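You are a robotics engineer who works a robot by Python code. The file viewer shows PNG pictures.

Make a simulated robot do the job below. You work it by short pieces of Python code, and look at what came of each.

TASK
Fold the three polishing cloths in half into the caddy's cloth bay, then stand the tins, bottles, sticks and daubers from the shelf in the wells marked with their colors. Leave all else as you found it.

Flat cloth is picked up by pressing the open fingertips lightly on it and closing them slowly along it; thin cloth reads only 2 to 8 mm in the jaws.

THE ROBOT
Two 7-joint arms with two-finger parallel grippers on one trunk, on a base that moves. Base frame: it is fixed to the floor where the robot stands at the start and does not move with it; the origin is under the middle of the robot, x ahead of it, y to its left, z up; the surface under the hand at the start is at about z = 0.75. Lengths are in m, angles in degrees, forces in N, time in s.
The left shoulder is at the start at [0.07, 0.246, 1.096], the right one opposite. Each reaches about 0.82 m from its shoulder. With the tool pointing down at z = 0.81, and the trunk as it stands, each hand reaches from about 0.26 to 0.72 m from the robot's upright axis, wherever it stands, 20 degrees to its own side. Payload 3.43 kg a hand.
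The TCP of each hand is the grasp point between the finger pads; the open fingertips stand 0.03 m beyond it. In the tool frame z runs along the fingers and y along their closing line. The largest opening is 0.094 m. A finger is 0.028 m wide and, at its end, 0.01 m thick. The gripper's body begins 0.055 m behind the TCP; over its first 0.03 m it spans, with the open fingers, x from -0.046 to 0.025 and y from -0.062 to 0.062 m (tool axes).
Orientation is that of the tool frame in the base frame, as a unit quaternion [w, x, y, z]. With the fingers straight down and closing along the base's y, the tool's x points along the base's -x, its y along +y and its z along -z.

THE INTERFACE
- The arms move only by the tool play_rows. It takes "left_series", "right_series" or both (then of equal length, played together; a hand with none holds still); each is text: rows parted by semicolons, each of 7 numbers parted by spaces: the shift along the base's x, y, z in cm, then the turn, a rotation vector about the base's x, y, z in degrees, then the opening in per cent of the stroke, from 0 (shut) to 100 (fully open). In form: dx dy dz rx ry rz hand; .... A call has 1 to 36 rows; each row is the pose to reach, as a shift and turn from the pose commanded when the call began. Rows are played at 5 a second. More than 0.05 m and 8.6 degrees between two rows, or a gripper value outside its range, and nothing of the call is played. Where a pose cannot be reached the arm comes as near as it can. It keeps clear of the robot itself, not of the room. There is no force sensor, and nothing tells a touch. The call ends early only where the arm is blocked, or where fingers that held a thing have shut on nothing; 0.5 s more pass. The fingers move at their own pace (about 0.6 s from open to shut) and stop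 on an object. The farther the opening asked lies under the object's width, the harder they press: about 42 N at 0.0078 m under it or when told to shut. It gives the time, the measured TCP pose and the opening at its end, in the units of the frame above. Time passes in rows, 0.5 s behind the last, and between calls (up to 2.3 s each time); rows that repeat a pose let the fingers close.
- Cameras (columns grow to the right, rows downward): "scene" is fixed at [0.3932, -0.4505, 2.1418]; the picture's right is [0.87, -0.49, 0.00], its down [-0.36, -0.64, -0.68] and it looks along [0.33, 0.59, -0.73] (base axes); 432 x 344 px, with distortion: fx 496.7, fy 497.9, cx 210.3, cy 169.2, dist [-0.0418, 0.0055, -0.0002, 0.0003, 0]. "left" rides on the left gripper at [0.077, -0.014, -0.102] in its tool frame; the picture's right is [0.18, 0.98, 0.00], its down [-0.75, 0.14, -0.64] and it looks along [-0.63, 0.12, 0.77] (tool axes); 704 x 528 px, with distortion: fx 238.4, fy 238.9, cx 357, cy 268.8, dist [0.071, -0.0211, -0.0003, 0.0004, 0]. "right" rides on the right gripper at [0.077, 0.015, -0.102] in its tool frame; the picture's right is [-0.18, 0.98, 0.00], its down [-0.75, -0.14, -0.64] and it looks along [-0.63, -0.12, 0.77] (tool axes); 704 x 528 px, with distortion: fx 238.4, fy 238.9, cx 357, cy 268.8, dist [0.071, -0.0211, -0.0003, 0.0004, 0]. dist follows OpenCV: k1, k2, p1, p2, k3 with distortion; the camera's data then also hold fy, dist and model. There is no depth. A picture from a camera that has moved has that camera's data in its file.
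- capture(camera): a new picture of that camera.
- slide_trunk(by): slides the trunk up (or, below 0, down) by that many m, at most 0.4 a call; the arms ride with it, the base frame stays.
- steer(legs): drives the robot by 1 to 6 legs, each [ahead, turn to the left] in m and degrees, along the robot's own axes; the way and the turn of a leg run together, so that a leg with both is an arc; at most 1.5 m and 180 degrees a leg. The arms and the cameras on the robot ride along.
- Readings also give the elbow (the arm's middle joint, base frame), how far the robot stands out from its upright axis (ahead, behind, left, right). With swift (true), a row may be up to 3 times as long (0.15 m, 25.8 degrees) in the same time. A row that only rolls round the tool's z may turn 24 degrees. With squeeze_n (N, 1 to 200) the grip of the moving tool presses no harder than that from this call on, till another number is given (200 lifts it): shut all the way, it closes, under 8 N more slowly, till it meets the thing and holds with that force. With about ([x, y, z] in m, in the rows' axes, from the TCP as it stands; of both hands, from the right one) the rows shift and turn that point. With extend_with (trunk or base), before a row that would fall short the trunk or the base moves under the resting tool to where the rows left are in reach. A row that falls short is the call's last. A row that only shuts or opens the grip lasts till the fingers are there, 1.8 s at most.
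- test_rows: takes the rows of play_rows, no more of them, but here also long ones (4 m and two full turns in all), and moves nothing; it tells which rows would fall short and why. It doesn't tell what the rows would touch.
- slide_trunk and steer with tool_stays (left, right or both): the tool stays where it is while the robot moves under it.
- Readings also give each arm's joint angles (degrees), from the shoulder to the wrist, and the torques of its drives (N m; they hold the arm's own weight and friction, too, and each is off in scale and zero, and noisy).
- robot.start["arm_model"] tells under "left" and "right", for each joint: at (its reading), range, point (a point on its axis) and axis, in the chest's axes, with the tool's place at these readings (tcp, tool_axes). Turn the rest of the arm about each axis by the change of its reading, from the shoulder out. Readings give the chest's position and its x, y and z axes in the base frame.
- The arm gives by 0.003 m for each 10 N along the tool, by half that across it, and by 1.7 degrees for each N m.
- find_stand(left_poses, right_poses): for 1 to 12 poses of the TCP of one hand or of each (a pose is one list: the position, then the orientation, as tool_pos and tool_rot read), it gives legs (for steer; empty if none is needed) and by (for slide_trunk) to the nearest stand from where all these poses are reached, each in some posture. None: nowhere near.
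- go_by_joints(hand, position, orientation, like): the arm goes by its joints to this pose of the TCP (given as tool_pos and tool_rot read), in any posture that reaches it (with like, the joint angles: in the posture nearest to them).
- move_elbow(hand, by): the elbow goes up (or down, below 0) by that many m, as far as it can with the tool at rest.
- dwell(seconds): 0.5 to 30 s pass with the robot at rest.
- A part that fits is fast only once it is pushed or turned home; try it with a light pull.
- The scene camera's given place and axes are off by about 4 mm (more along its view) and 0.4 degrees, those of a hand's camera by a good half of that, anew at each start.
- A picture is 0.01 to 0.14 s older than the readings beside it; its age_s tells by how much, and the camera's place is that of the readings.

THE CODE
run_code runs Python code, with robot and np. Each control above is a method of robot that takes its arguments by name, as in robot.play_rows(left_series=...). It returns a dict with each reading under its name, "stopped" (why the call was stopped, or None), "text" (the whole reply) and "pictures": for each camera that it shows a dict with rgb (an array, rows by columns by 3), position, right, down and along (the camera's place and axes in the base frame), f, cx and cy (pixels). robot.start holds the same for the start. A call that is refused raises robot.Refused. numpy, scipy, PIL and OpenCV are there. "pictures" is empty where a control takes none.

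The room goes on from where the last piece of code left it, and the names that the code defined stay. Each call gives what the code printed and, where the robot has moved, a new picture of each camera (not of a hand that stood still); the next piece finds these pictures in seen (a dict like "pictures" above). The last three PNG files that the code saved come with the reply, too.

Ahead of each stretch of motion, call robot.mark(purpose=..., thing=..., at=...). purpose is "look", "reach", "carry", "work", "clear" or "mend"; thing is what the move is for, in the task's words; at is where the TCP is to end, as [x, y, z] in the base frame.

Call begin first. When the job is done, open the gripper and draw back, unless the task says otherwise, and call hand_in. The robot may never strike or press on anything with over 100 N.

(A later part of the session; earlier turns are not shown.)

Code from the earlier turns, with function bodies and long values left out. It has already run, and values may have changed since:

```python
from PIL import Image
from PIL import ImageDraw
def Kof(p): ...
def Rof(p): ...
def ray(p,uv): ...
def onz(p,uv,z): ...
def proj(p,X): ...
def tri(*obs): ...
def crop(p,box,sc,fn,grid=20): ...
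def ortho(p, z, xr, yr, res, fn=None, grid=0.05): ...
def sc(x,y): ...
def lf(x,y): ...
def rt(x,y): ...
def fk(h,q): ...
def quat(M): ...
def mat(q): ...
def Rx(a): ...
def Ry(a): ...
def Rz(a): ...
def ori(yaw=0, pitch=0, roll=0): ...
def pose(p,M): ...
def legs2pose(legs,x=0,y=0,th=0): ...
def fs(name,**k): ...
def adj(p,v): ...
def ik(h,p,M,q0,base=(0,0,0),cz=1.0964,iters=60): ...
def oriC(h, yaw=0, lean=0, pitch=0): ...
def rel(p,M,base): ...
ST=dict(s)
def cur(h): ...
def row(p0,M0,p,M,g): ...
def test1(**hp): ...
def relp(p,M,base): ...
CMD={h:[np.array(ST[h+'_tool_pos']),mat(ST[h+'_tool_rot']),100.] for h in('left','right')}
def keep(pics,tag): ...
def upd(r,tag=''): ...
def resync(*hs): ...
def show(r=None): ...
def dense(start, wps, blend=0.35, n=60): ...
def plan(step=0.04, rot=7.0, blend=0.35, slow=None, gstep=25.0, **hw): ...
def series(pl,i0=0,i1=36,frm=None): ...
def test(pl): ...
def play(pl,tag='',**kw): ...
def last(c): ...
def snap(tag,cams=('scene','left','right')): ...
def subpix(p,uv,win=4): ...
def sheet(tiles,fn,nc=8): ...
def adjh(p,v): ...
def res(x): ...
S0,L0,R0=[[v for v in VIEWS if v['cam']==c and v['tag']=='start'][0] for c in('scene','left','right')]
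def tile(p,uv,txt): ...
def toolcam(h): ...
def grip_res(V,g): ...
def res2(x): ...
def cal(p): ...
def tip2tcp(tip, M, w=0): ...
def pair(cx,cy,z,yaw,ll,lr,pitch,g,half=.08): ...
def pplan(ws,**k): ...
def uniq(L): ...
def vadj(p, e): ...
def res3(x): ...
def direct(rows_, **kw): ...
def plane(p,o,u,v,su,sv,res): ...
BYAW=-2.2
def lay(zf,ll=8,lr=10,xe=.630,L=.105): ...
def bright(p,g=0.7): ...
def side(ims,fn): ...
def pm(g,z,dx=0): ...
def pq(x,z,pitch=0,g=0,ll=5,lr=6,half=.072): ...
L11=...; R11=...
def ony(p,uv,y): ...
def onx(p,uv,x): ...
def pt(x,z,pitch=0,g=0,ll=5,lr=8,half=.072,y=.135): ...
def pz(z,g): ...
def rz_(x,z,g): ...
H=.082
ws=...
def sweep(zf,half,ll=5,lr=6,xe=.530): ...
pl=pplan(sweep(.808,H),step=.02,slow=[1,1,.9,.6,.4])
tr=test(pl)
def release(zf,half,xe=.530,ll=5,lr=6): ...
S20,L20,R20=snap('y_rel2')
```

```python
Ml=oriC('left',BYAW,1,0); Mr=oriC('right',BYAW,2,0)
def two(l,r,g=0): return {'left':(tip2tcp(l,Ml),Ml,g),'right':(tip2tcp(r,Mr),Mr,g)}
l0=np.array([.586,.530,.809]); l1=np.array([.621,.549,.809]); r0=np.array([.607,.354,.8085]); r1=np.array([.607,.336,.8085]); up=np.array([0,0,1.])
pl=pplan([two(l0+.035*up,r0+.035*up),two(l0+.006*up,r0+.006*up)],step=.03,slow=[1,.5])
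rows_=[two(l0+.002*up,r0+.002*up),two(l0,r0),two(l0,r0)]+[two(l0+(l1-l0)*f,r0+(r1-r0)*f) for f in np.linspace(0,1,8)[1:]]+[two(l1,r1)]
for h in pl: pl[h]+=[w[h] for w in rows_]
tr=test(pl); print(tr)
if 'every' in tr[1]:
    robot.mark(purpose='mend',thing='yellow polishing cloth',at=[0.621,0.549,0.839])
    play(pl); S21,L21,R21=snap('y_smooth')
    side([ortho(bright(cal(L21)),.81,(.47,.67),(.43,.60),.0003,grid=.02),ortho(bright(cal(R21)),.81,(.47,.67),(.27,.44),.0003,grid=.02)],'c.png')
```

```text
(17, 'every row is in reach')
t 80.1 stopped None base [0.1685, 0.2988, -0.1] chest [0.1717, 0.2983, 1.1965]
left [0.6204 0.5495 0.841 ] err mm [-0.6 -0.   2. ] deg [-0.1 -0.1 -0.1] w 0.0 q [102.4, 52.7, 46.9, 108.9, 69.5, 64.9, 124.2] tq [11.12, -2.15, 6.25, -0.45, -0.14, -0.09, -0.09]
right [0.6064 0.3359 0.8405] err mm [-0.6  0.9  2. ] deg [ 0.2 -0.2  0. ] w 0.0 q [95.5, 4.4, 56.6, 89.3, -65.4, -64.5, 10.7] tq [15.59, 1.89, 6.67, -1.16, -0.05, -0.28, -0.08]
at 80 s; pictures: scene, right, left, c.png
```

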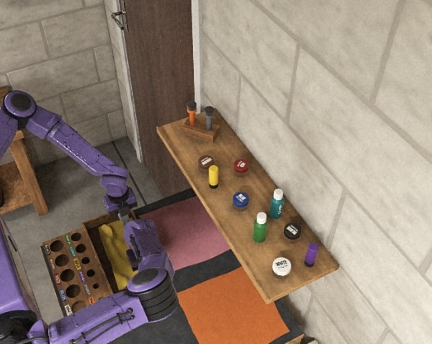

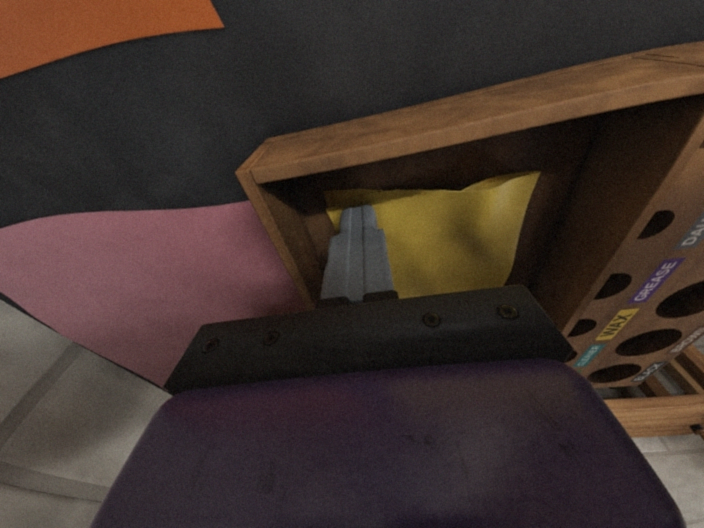

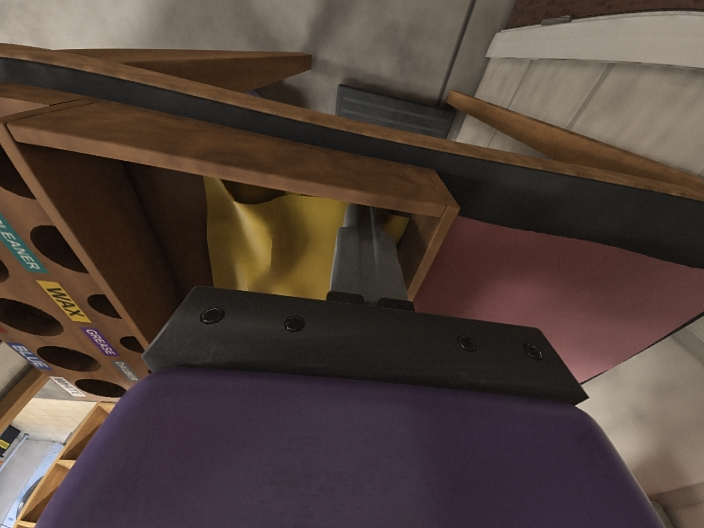

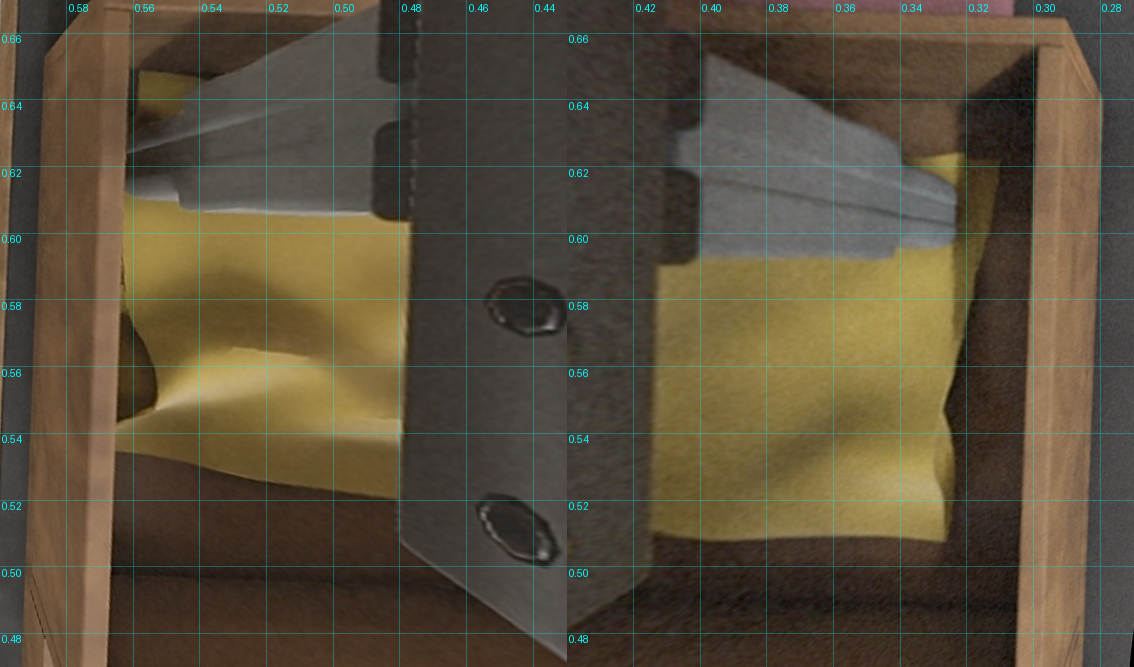

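```python
pl=pplan([two(l1+.03*up+[-.004,-.004,0],r1+.03*up),pq(.592,.905,0,55,half=.085)],step=.03,slow=[.6,1],blend=.25)
robot.mark(purpose='clear',thing='yellow polishing cloth',at=[float(v) for v in pl['left'][-1][0]])
play(pl); S22,L22,R22=snap('y_rel3')
side([ortho(bright(cal(L22)),.81,(.47,.67),(.27,.60),.0005,grid=.02),ortho(bright(cal(R22)),.81,(.47,.67),(.27,.60),.0005,grid=.02)],'c.png')
crop(bright(L22,.6),(240,50,480,310),4,'b.png',20)
crop(bright(R22,.6),(240,90,480,310),4,'a.png',20)
```

```text
t 82.1 stopped None base [0.1685, 0.2988, -0.1] chest [0.1724, 0.2985, 1.1961]
left [0.5952 0.522  0.9357] err mm [-0.2  0.3  0.8] deg [ 0.1 -0.   0.1] w 0.0517 q [115.3, 59.6, 49.5, 121.2, 73.6, 75.5, 122.4] tq [11.26, -2.31, 7.17, 0.26, 0.1, 0.11, -0.04]
right [0.5883 0.3461 0.9357] err mm [-0.3  0.1  0.9] deg [-0.2 -0.2 -0.1] w 0.0517 q [106.8, 9.6, 62.6, 100.3, -57.6, -67.9, 14.1] tq [15.35, 2.64, 8.27, -2.18, 0.05, -0.04, -0.09]
at 82 s; pictures: scene, right, left, c.png, b.png, a.png
```

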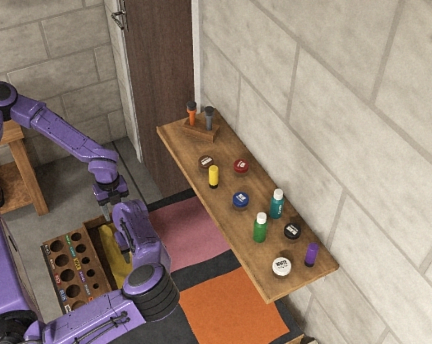

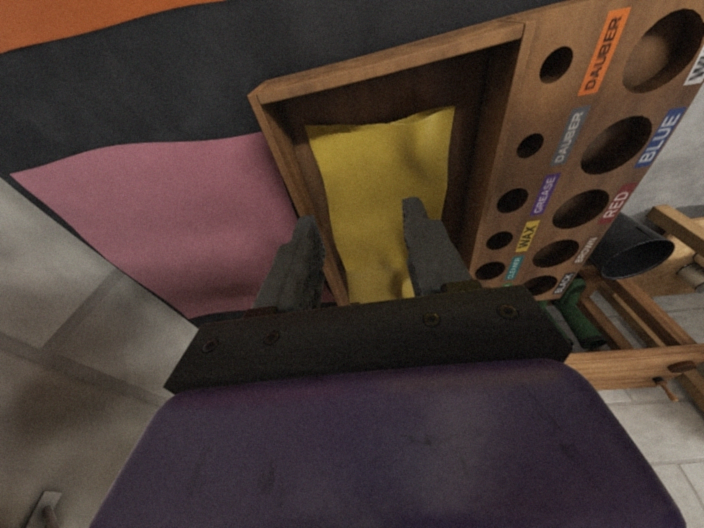

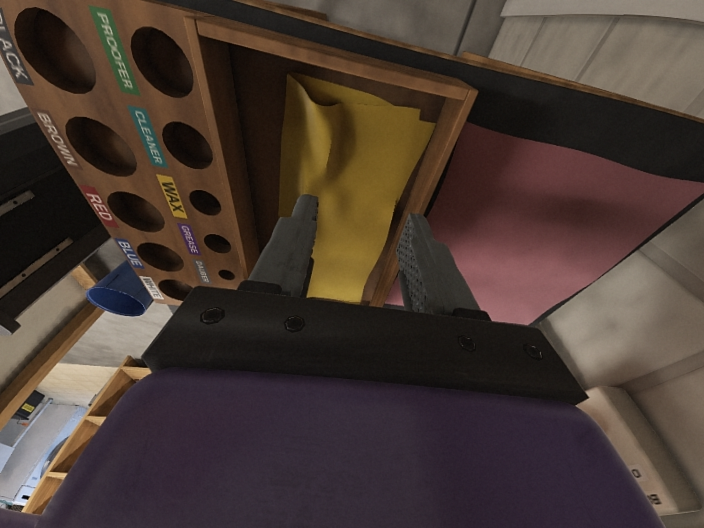

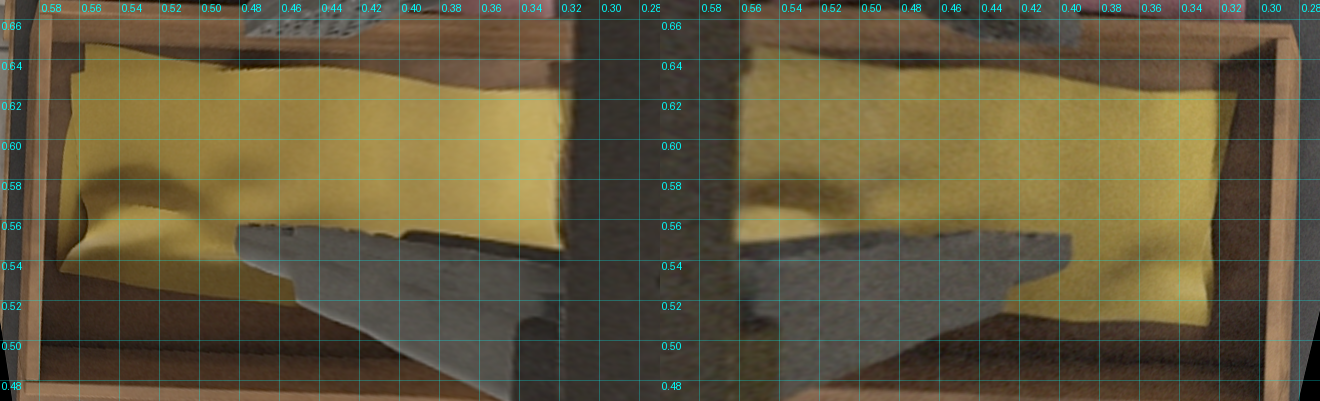

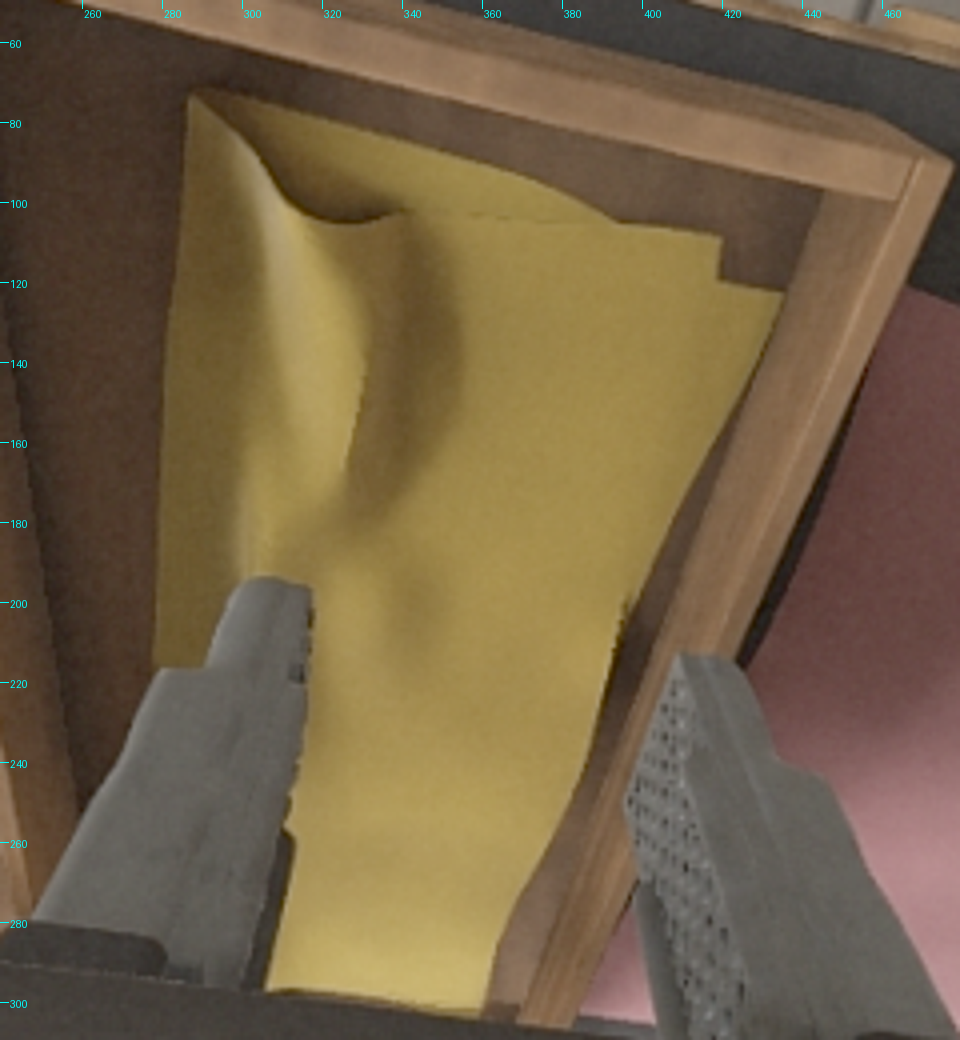

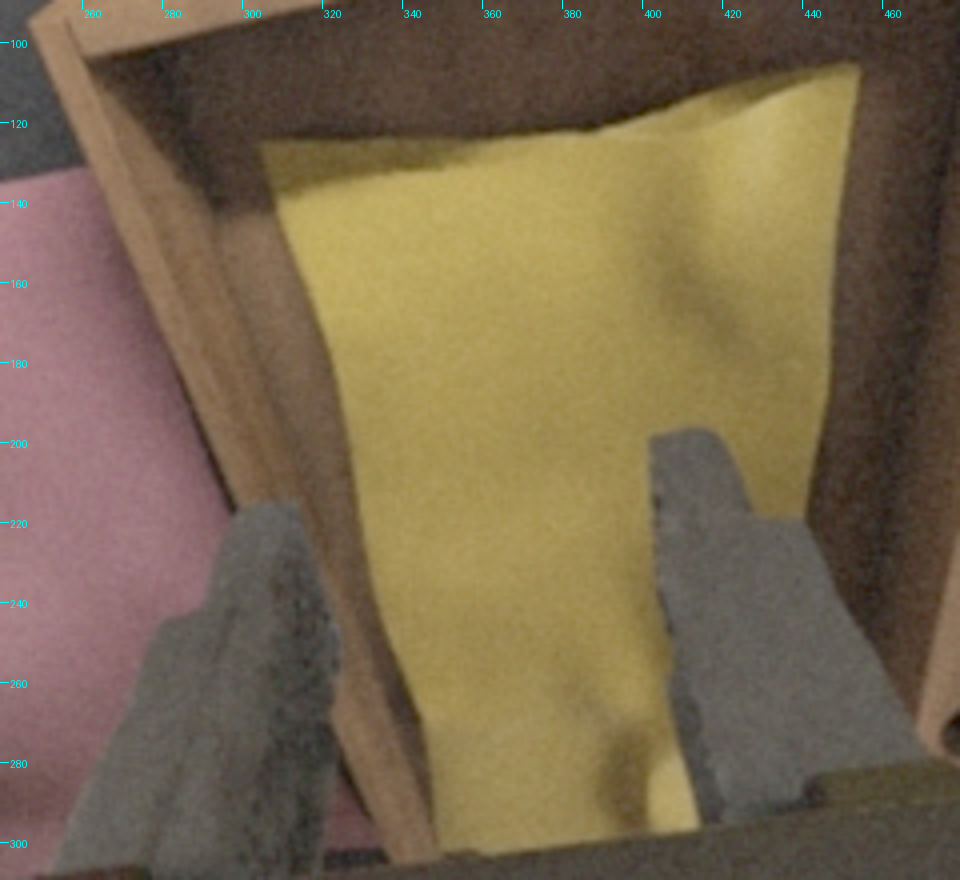

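```python
def mask_pts(p,z,xr,yr,color,res=.001):
    im=ortho(p,z,xr,yr,res,grid=0).astype(float); r_,g_,b_=im[...,0],im[...,1],im[...,2]
    if color=='pink': m=(r_>g_*1.25)&(b_>g_*.92)&(r_>60)
    else: m=(r_>g_*1.4)&(g_>b_*1.2)&(r_>90)
    return m
ortho(cal(L0),.80,(.64,.96),(.26,.60),.0005,'a.png',grid=.02)
side([ortho(bright(cal(L11)),.80,(.64,.96),(.26,.60),.0005,grid=.02),ortho(bright(cal(R11)),.80,(.64,.96),(.26,.60),.0005,grid=.02)],'b.png')
def dist_sw(h,w,base,cz):
    sh=np.array([base[0],base[1],cz])+Rz(base[2])@np.array([.07,.2462 if h=='left' else -.2462,0])
    return np.linalg.norm(w[h][0]-w[h][1][:,2]*.19-sh)
P_={'pink':pair(.793,.423,.80,-3,3,8,0,0,.082),'orange':pair(.766,.107,.80,-3,8,3,0,0,.082),'baylo':pq(.515,.835,10,half=.082,ll=8),'baylo0':pq(.515,.835,3,half=.082,ll=15),'baymid':pq(.562,.853,13,half=.082,ll=8)}
for bx in(.172,.19,.21,.225):
  for cz in(1.13,1.16,1.196,1.22):
    print(bx,cz,{k:[round(dist_sw(h,w,(bx,.2985,0),cz),3) for h in('left','right')] for k,w in P_.items()}.__repr__().replace('np.float64',''))
```

```text
0.172 1.13 {'pink': [(0.567), (0.614)], 'orange': [(0.632), (0.532)], 'baylo': [(0.253), (0.373)], 'baylo0': [(0.282), (0.388)], 'baymid': [(0.283), (0.392)]}
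0.172 1.16 {'pink': [(0.574), (0.62)], 'orange': [(0.638), (0.539)], 'baylo': [(0.264), (0.38)], 'baylo0': [(0.292), (0.395)], 'baymid': [(0.291), (0.398)]}
0.172 1.196 {'pink': [(0.584), (0.629)], 'orange': [(0.647), (0.55)], 'baylo': [(0.281), (0.392)], 'baylo0': [(0.307), (0.406)], 'baymid': [(0.305), (0.408)]}
0.172 1.22 {'pink': [(0.592), (0.636)], 'orange': [(0.654), (0.558)], 'baylo': [(0.294), (0.402)], 'baylo0': [(0.32), (0.415)], 'baymid': [(0.316), (0.416)]}
0.19 1.13 {'pink': [(0.55), (0.598)], 'orange': [(0.617), (0.515)], 'baylo': [(0.236), (0.362)], 'baylo0': [(0.265), (0.377)], 'baymid': [(0.265), (0.38)]}
0.19 1.16 {'pink': [(0.557), (0.604)], 'orange': [(0.623), (0.522)], 'baylo': [(0.248), (0.369)], 'baylo0': [(0.275), (0.384)], 'baymid': [(0.274), (0.386)]}
0.19 1.196 {'pink': [(0.567), (0.613)], 'orange': [(0.632), (0.533)], 'baylo': [(0.266), (0.382)], 'baylo0': [(0.292), (0.395)], 'baymid': [(0.289), (0.396)]}
0.19 1.22 {'pink': [(0.575), (0.621)], 'orange': [(0.639), (0.541)], 'baylo': [(0.28), (0.391)], 'baylo0': [(0.305), (0.405)], 'baymid': [(0.3), (0.405)]}
0.21 1.13 {'pink': [(0.53), (0.58)], 'orange': [(0.6), (0.495)], 'baylo': [(0.217), (0.35)], 'baylo0': [(0.246), (0.364)], 'baymid': [(0.246), (0.367)]}
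0.21 1.16 {'pink': [(0.537), (0.587)], 'orange': [(0.607), (0.503)], 'baylo': [(0.23), (0.358)], 'baylo0': [(0.257), (0.372)], 'baymid': [(0.256), (0.374)]}
0.21 1.196 {'pink': [(0.548), (0.596)], 'orange': [(0.616), (0.514)], 'baylo': [(0.249), (0.371)], 'baylo0': [(0.275), (0.383)], 'baymid': [(0.271), (0.384)]}
0.21 1.22 {'pink': [(0.556), (0.604)], 'orange': [(0.623), (0.523)], 'baylo': [(0.264), (0.381)], 'baylo0': [(0.289), (0.393)], 'baymid': [(0.283), (0.393)]}
0.225 1.13 {'pink': [(0.516), (0.567)], 'orange': [(0.588), (0.481)], 'baylo': [(0.203), (0.342)], 'baylo0': [(0.232), (0.355)], 'baymid': [(0.232), (0.358)]}
0.225 1.16 {'pink': [(0.523), (0.574)], 'orange': [(0.594), (0.488)], 'baylo': [(0.217), (0.35)], 'baylo0': [(0.244), (0.363)], 'baymid': [(0.242), (0.365)]}
0.225 1.196 {'pink': [(0.534), (0.584)], 'orange': [(0.604), (0.5)], 'baylo': [(0.237), (0.363)], 'baylo0': [(0.263), (0.375)], 'baymid': [(0.258), (0.375)]}
0.225 1.22 {'pink': [(0.542), (0.591)], 'orange': [(0.612), (0.509)], 'baylo': [(0.253), (0.374)], 'baylo0': [(0.277), (0.385)], 'baymid': [(0.271), (0.384)]}
at 82 s; pictures: a.png, b.png
```

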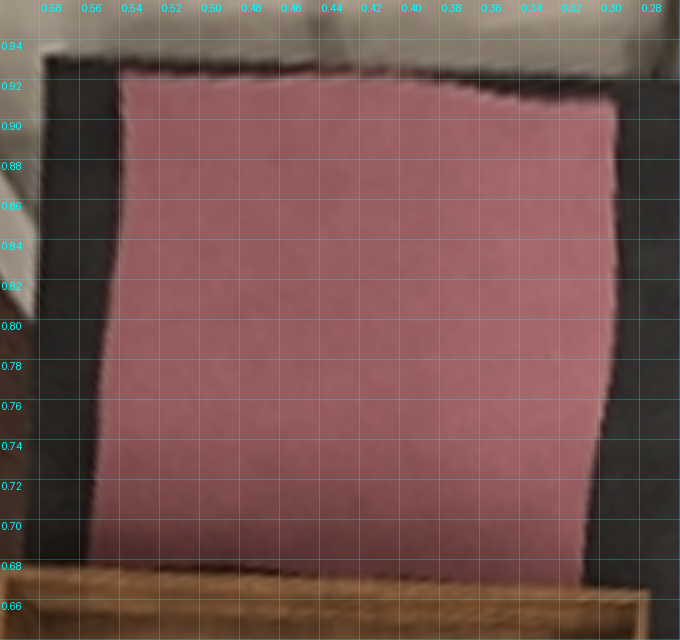

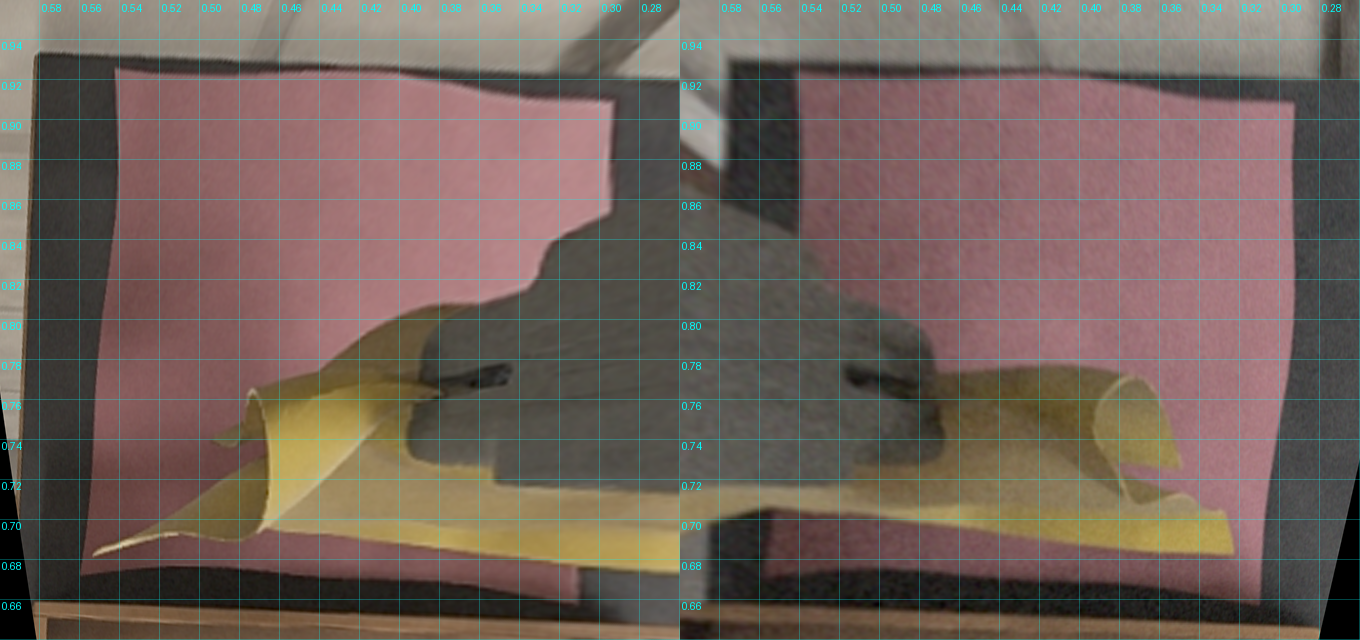

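```python
robot.mark(purpose='reach',thing='pink polishing cloth',at=[0.635,0.522,0.935])
r=upd(robot.steer(legs=[[0.04,0.0]])); resync(); show()
def basenow():
    c=ST['chest position']; ax=ST['chest axes']; return (c[0],c[1],float(np.degrees(np.arctan2(ax[0][1],ax[0][0])))),c[2]
print(basenow(),ST['left_elbow'],ST['right_elbow'])
def shelf_dist(X):
    u=(np.atleast_2d(X)-np.array([.757,-.047,0]))@Rz(-2.2)
    lo=np.array([0,0,1.112]);hi=np.array([.2,.65,1.134]); return np.linalg.norm(np.maximum(np.maximum(lo-u,u-hi),0),axis=1)
def sim(pl,verbose=True):
    b,cz=basenow(); out={}
    for h,L in pl.items():
        q=np.array(ST[h+'_joint angles']); mins=[]
        for p,M,g in L:
            q,e,P=ik(h,p,M,q,b,cz); seg=P[3]+(P[5]-P[3])*np.linspace(0,1,15)[:,None]
            mins.append(shelf_dist(seg).min())
        out[h]=(round(min(mins),3),int(np.argmin(mins)),q.round().tolist(),P[3].round(3).tolist())
    return out
H=.084
def pk(x,z,pitch,g,ll=3,lr=6): return pair(x,.4205,z,-3.9,ll,lr,pitch,g,half=H)
pl=pplan([pk(.72,.885,14,48),pk(.78,.845,17,45),pk(.7933,.818,7,45),pk(.7933,.806,0,45)],step=.035,slow=[1,1,.6,.5],rot=6)
print(test(pl),sim(pl))
```

```text
t 83.7 stopped None base [0.2091, 0.2995, -0.0] chest [0.2096, 0.2983, 1.1961]
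left [0.6326 0.5218 0.9366] err mm [0. 0. 0.] deg [0. 0. 0.] w 0.0517 q [115.3, 59.5, 49.5, 121.2, 73.6, 75.5, 122.4] tq [11.17, -2.42, 6.94, 0.38, -0.07, -0.09, 0.03]
right [0.6262 0.3462 0.9363] err mm [0. 0. 0.] deg [0. 0. 0.] w 0.0517 q [106.7, 9.6, 62.6, 100.2, -57.6, -67.9, 14.1] tq [15.48, 1.99, 7.82, -2.15, -0.12, 0.07, 0.02]
((0.2096, 0.2983, -0.1088618500778896), 1.1961) [0.441, 0.782, 1.25] [0.563, 0.029, 1.267]
(11, 'every row is in reach') {'left': (np.float64(0.063), 10, [91.0, 30.0, 57.0, 69.0, 88.0, 69.0, 102.0], [0.545, 0.665, 1.185]), 'right': (np.float64(0.068), 8, [83.0, -3.0, 65.0, 47.0, -54.0, -74.0, -17.0], [0.563, 0.095, 1.148])}
at 84 s; pictures: scene, right, left
```

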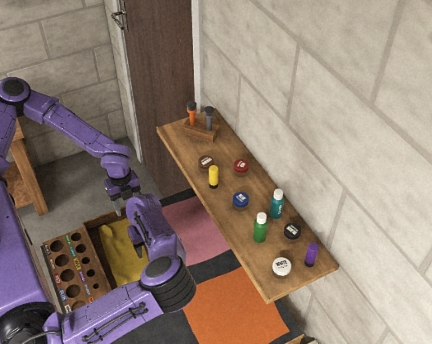

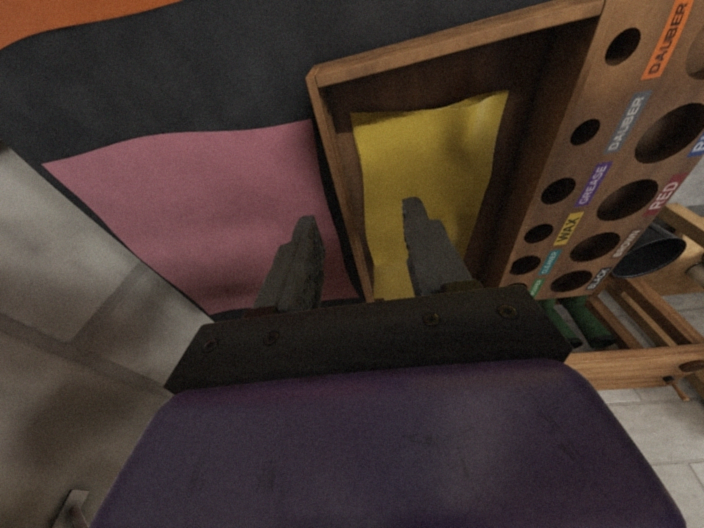

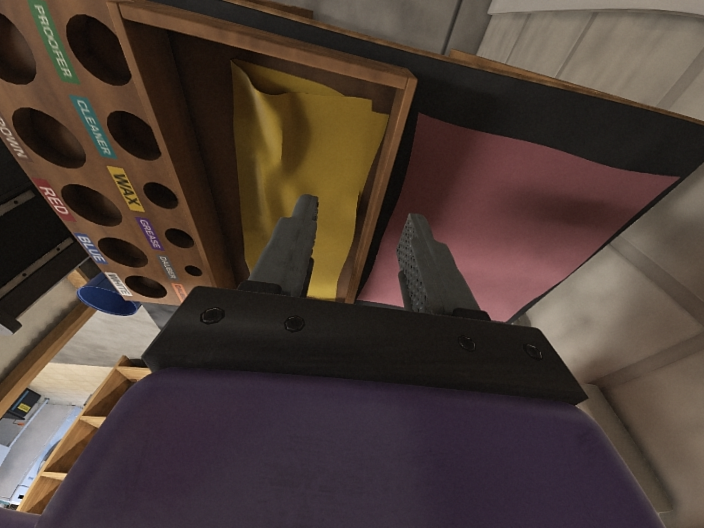

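```python
S23,L23,R23=snap('fwd')
def overlay_arm(S,fn,box=(0,60,260,344),sc_=4):
    Sc=cal(S); im=Image.fromarray(S['rgb']).crop(box).resize(((box[2]-box[0])*sc_,(box[3]-box[1])*sc_),Image.BICUBIC); d=ImageDraw.Draw(im)
    b,cz=basenow()
    for h in('left','right'):
        p,Rt,P,A=fk(h,ST[h+'_joint angles']); P=(Rz(b[2])@P.T).T+[b[0],b[1],cz]
        for f in(0,.4,.6,.8,1):
            X=P[3]+(P[5]-P[3])*f; uv=proj(Sc,X)[0]; rr=.05*S['f']/((X-Sc['position'])@Sc['along'])*sc_; x_,y_=(uv+.5-box[:2])*sc_
            d.ellipse([x_-rr,y_-rr,x_+rr,y_+rr],outline='red')
    im.save(fn)
overlay_arm(S23,'a.png')
```

```text
at 84 s; pictures: a.png
```

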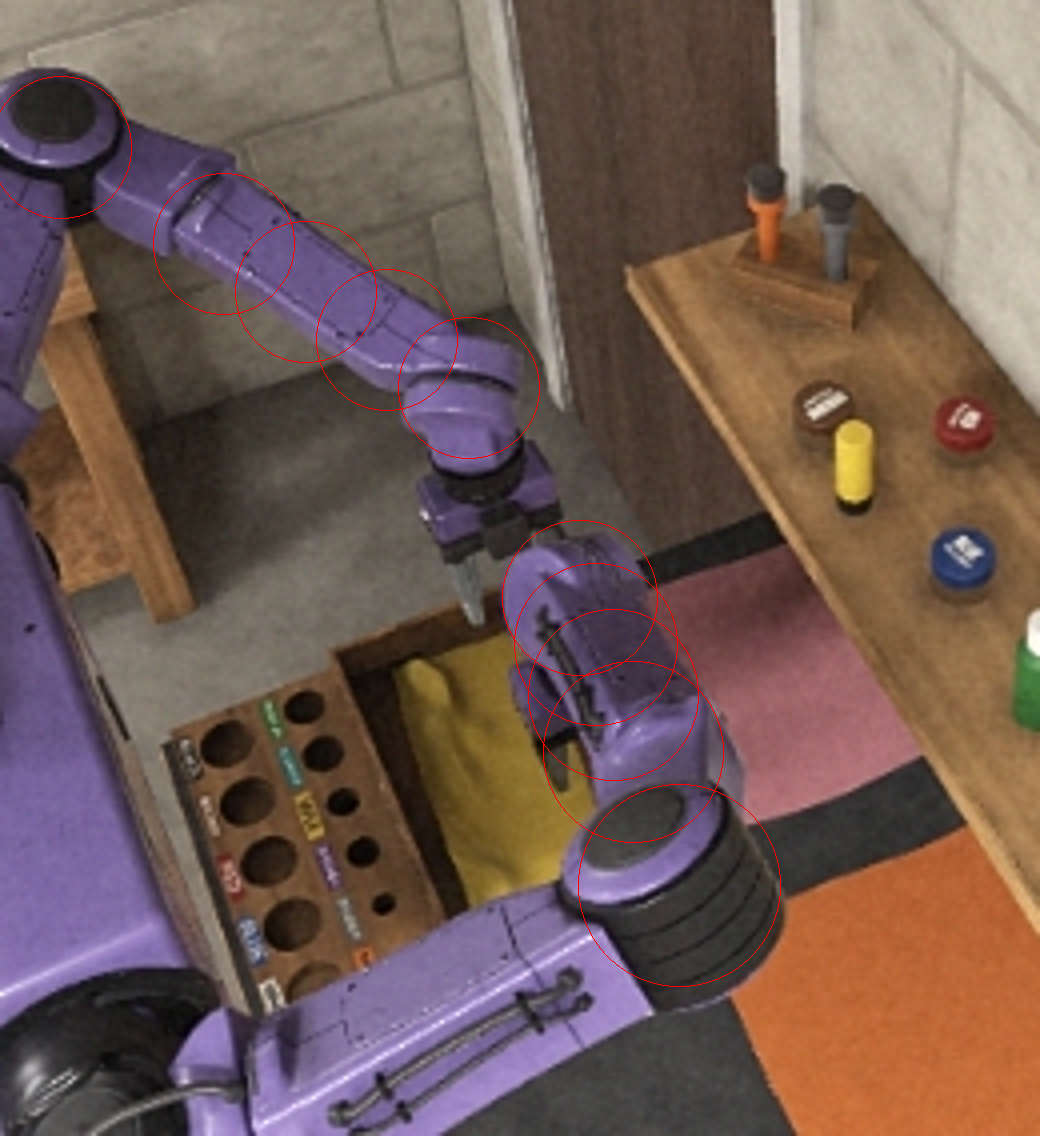

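```python
pl=pplan([pk(.72,.885,14,48),pk(.78,.843,17,45),pk(.7933,.816,7,45),pk(.7933,.804,0,45)],step=.035,slow=[1,1,.6,.5],rot=6)
for h in pl: pl[h]+=[pk(.7933,z,0,45)[h] for z in(.801,.799)]
robot.mark(purpose='reach',thing='pink polishing cloth',at=[float(v) for v in pl['left'][-1][0]])
play(pl); print(ST['left_elbow'],ST['right_elbow'])
give={h:(cur(h)[0]-CMD[h][0])[2] for h in CMD}; print(give)
if all(.002<g<.005 for g in give.values()):
    robot.mark(purpose='work',thing='pink polishing cloth',at=[float(v) for v in pl['left'][-1][0]])
    direct([pk(.7933,.799,0,g) for g in(38,32,26,20,14,7,0,0)])
S24,L24,R24=snap('p_pinch')
side([ortho(bright(cal(L24)),.80,(.64,.96),(.40,.60),.0004,grid=.02),ortho(bright(cal(R24)),.80,(.64,.96),(.26,.46),.0004,grid=.02)],'c.png')
```

```text
t 86.8 stopped None base [0.2092, 0.2995, -0.0] chest [0.2101, 0.2982, 1.1961]
left [0.801  0.5059 0.8316] err mm [1.9 0.  2.6] deg [ 0.4 -0.1 -0.2] w 0.0416 q [90.2, 29.1, 57.5, 68.4, 87.0, 69.0, 101.4] tq [14.16, -1.66, 4.75, -0.05, 0.51, 0.37, 0.0]
right [0.7887 0.3339 0.8316] err mm [1.3 0.3 2.8] deg [0.3 0.1 0.1] w 0.0407 q [82.4, -4.1, 64.4, 45.9, -52.8, -73.1, -18.7] tq [14.91, -0.78, 3.92, -1.36, 0.04, -0.05, -0.02]
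[0.548, 0.663, 1.181] [0.564, 0.098, 1.146]
{'left': np.float64(0.002641113957362773), 'right': np.float64(0.002764343138951797)}
t 88.8 stopped None base [0.2091, 0.2995, -0.0] chest [0.2101, 0.298, 1.1959]
left [0.8005 0.5051 0.8317] err mm [ 1.4 -0.8  2.7] deg [ 0.1 -0.3 -0.1] w 0.0019 q [90.2, 29.3, 57.6, 68.7, 87.1, 68.8, 101.5] tq [14.38, 0.25, 4.78, -1.17, -0.08, 0.06, -0.12]
right [0.7881 0.3342 0.8316] err mm [0.7 0.6 2.8] deg [0.2 0.2 0.3] w 0.0019 q [82.5, -4.0, 64.4, 46.0, -52.7, -73.1, -18.8] tq [16.03, -0.27, 4.61, -2.06, -0.25, 0.03, -0.16]
at 89 s; pictures: scene, right, left, c.png
```

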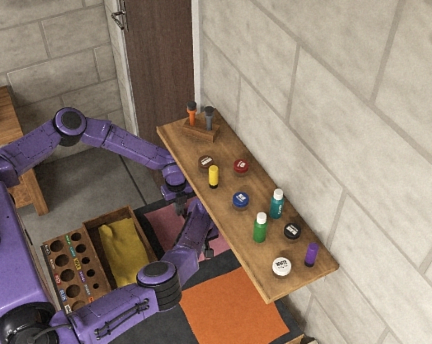

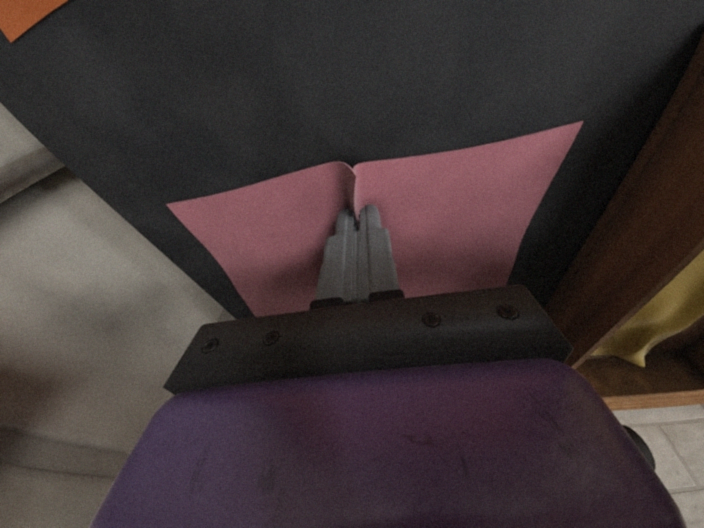

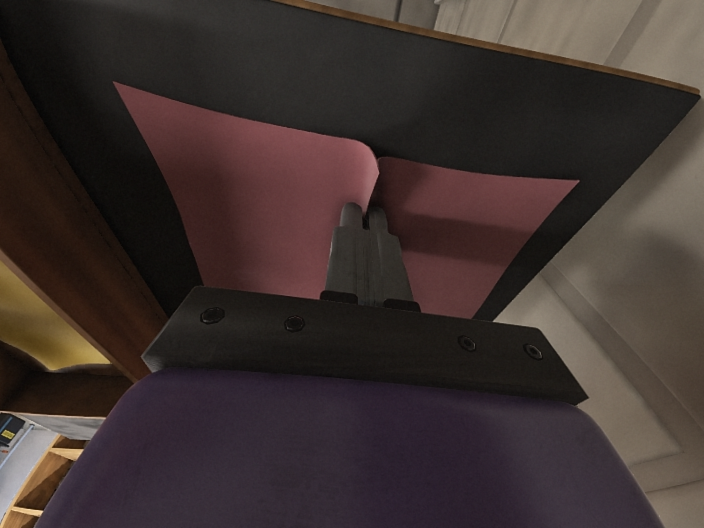

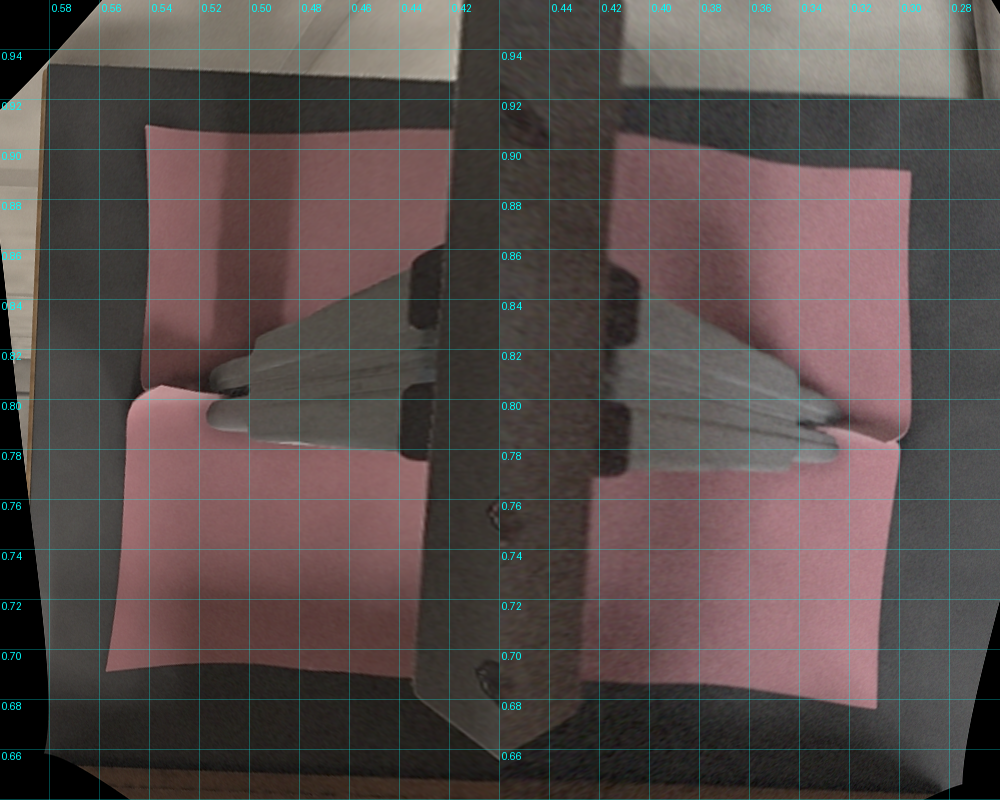

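```python
def sweep(zf,half,xe=.530):
    return [pq(.682,.933,15,half=half,ll=6),pq(.615,.897,13,half=half,ll=7),pq(.562,.856,9,half=half,ll=9),pq(xe+.008,zf+.024,6,half=half,ll=11),pq(xe,zf+.012,5,half=half,ll=11)]
def release(zf,half,xe=.530):
    k=dict(half=half,ll=11,lr=6)
    return [pq(xe-.003,zf+.012,5,16,**k),pq(xe-.004,zf+.013,5,16,**k),pq(xe-.009,zf+.018,4,16,**k),pq(xe-.014,zf+.026,2,16,**k),pq(xe-.015,zf+.038,0,16,**k),pq(xe-.003,zf+.056,0,22,**k)]
ws=[pk(.789,.825,13,0),pair(.772,.423,.885,-3.3,4,6,23,0,half=H),pair(.735,.428,.945,-2.6,5,6,22,0,half=H)]+sweep(.814,H)
pl=pplan(ws,step=.024,rot=6,slow=[.8,1,1,1,.85,.75,.5,.35]); tr=test(pl); print(tr,sim(pl))
print(test({h:pl[h][::2]+[w[h] for w in release(.814,H)] for h in pl}))
if 'every' in tr[1] and min(v[0] for v in sim(pl).values())>.062:
    robot.mark(purpose='carry',thing='pink polishing cloth',at=[float(v) for v in pl['left'][-1][0]])
    play(pl); S25,L25,R25=snap('p_laid')
    crop(bright(R25,.55),(140,100,450,330),4,'a.png',20)
    crop(bright(L25,.55),(290,100,600,330),4,'b.png',20)
    side([ortho(bright(cal(L25)),.815,(.47,.67),(.43,.60),.0003,grid=.02),ortho(bright(cal(R25)),.815,(.47,.67),(.27,.44),.0003,grid=.02)],'c.png')
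```

```text
(24, 'every row is in reach') {'left': (np.float64(0.069), 0, [109.0, 76.0, 36.0, 138.0, 50.0, 60.0, 137.0], [0.372, 0.82, 1.202]), 'right': (np.float64(0.072), 1, [108.0, -2.0, 52.0, 114.0, -83.0, -52.0, 41.0], [0.56, 0.085, 1.267])}
(18, 'every row is in reach')
t 94.2 stopped None base [0.2091, 0.2995, -0.0] chest [0.2117, 0.2984, 1.1954]
left [0.5325 0.5262 0.8548] err mm [ 1.6 -0.1 -0.5] deg [-0.   0.2  0.1] w 0.0019 q [108.3, 75.8, 36.8, 137.9, 49.6, 60.4, 136.8] tq [6.45, -3.22, 5.47, 2.64, 0.02, -0.04, -0.03]
right [0.5253 0.3494 0.8553] err mm [ 1.2 -0.1 -0.4] deg [ 0.   0.2 -0. ] w 0.0019 q [106.0, -0.5, 53.0, 114.3, -83.8, -54.2, 41.5] tq [12.14, 2.81, 6.71, -1.07, 0.0, -0.05, -0.11]
at 94 s; pictures: scene, right, left, a.png, b.png, c.png
```

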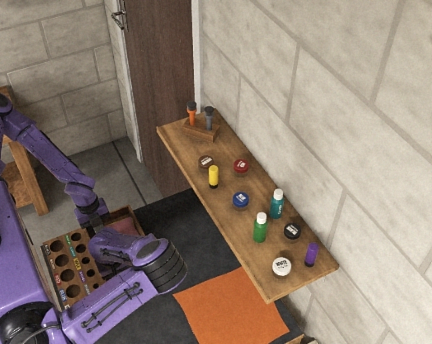

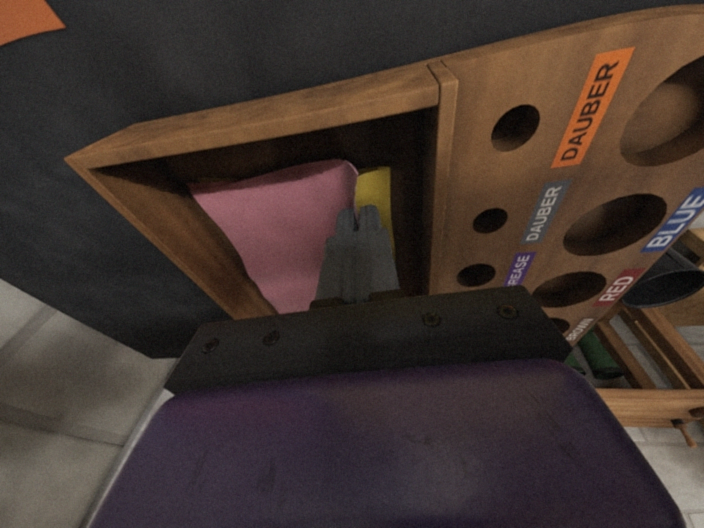

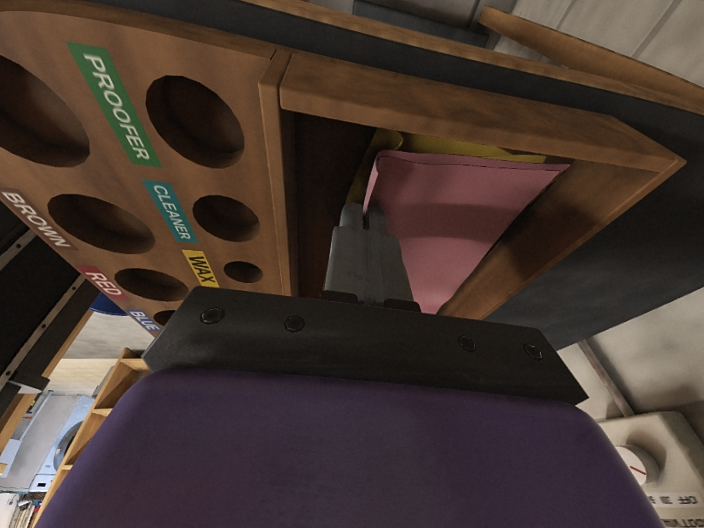

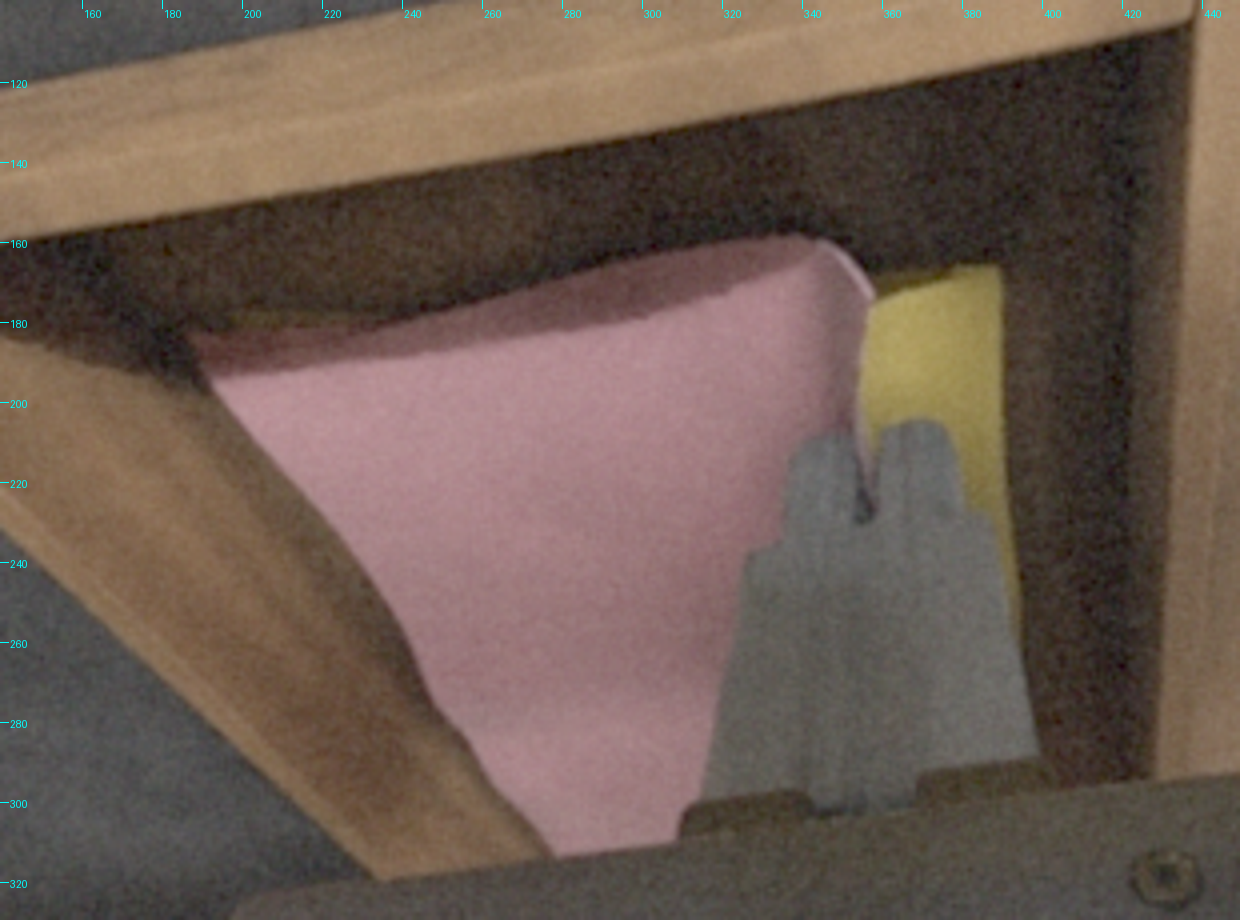

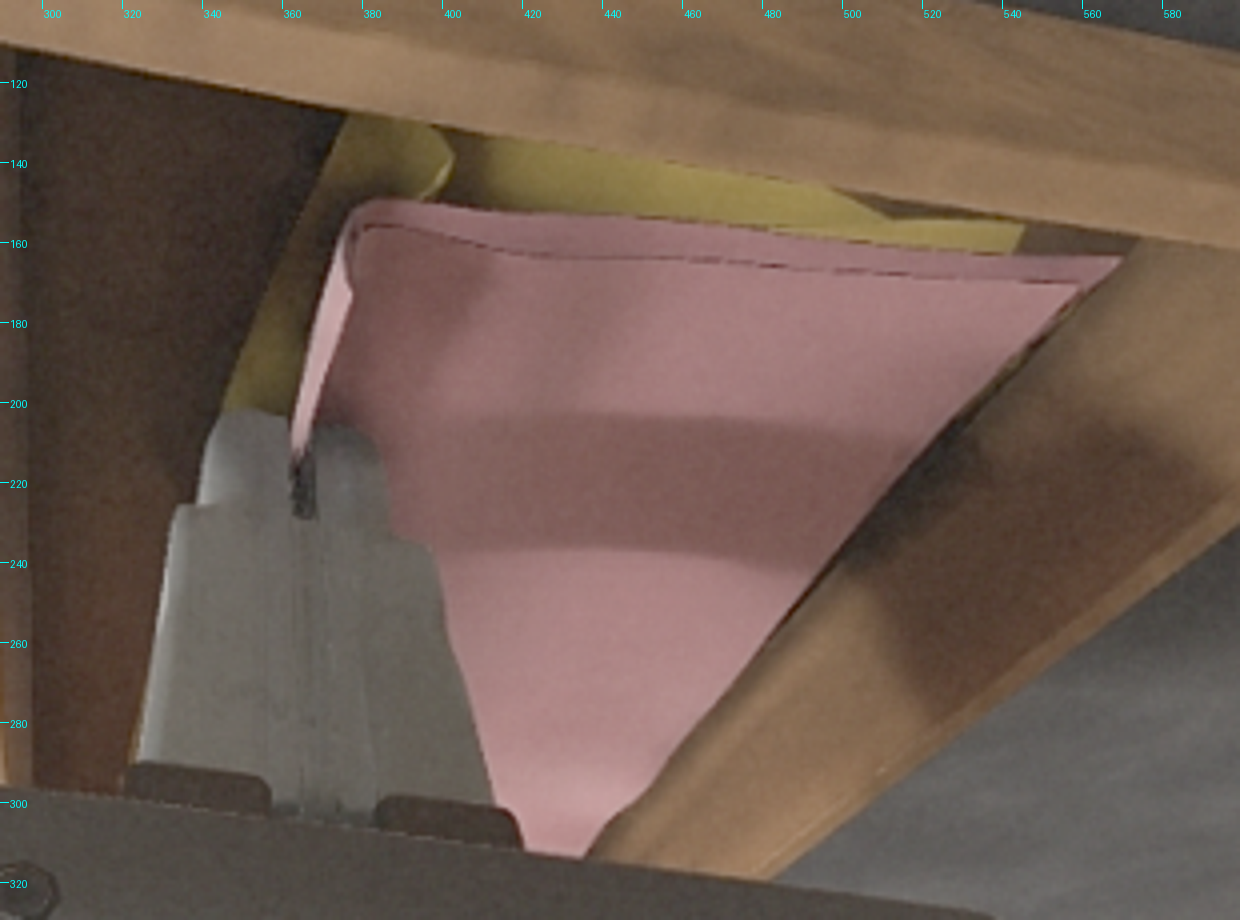

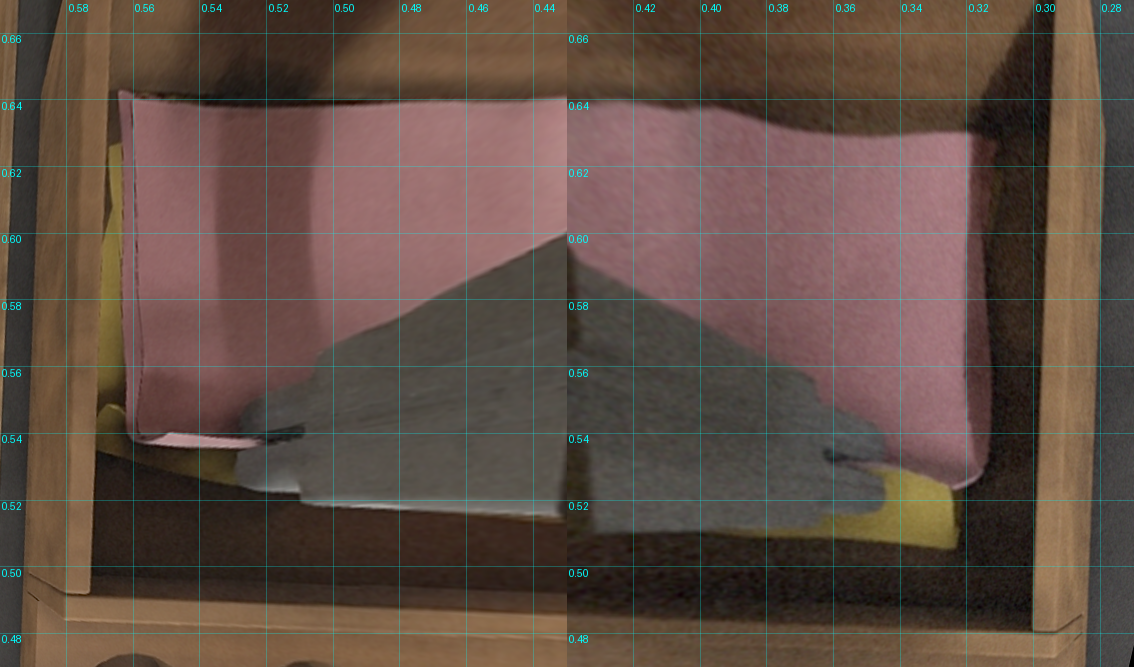

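```python
robot.mark(purpose='clear',thing='pink polishing cloth',at=[0.58,0.49,0.93])
direct([pq(.525,.826,5,0,half=H,ll=11)]+release(.814,H,.527)+[pair(.548,.432,.887,BYAW,10,6,0,32,half=H),pair(.568,.42,.898,BYAW,9,5,1,42,half=H),pair(.578,.405,.902,BYAW,9,5,2,46,half=H)])
S26,L26,R26=snap('p_rel')
side([ortho(bright(cal(L26)),.815,(.47,.67),(.27,.60),.0005,grid=.02),ortho(bright(cal(R26)),.815,(.47,.67),(.27,.60),.0005,grid=.02)],'c.png')
```

```text
t 97.0 stopped None base [0.2091, 0.2995, -0.0] chest [0.2116, 0.2989, 1.1966]
left [0.5819 0.4941 0.9309] err mm [ 1.5  0.4 -0.7] deg [-0.2  0.2  0.1] w 0.0429 q [115.6, 64.2, 47.7, 133.0, 68.6, 70.4, 132.8] tq [9.15, -3.2, 7.11, 0.88, 0.13, -0.15, -0.05]
right [0.575  0.319  0.9311] err mm [ 1.4  0.5 -0.8] deg [-0.1  0.2 -0.1] w 0.0435 q [112.0, 12.6, 59.0, 114.6, -64.8, -63.0, 23.7] tq [14.22, 1.94, 7.61, -1.93, -0.17, -0.19, -0.02]
at 97 s; pictures: scene, right, left, c.png
```

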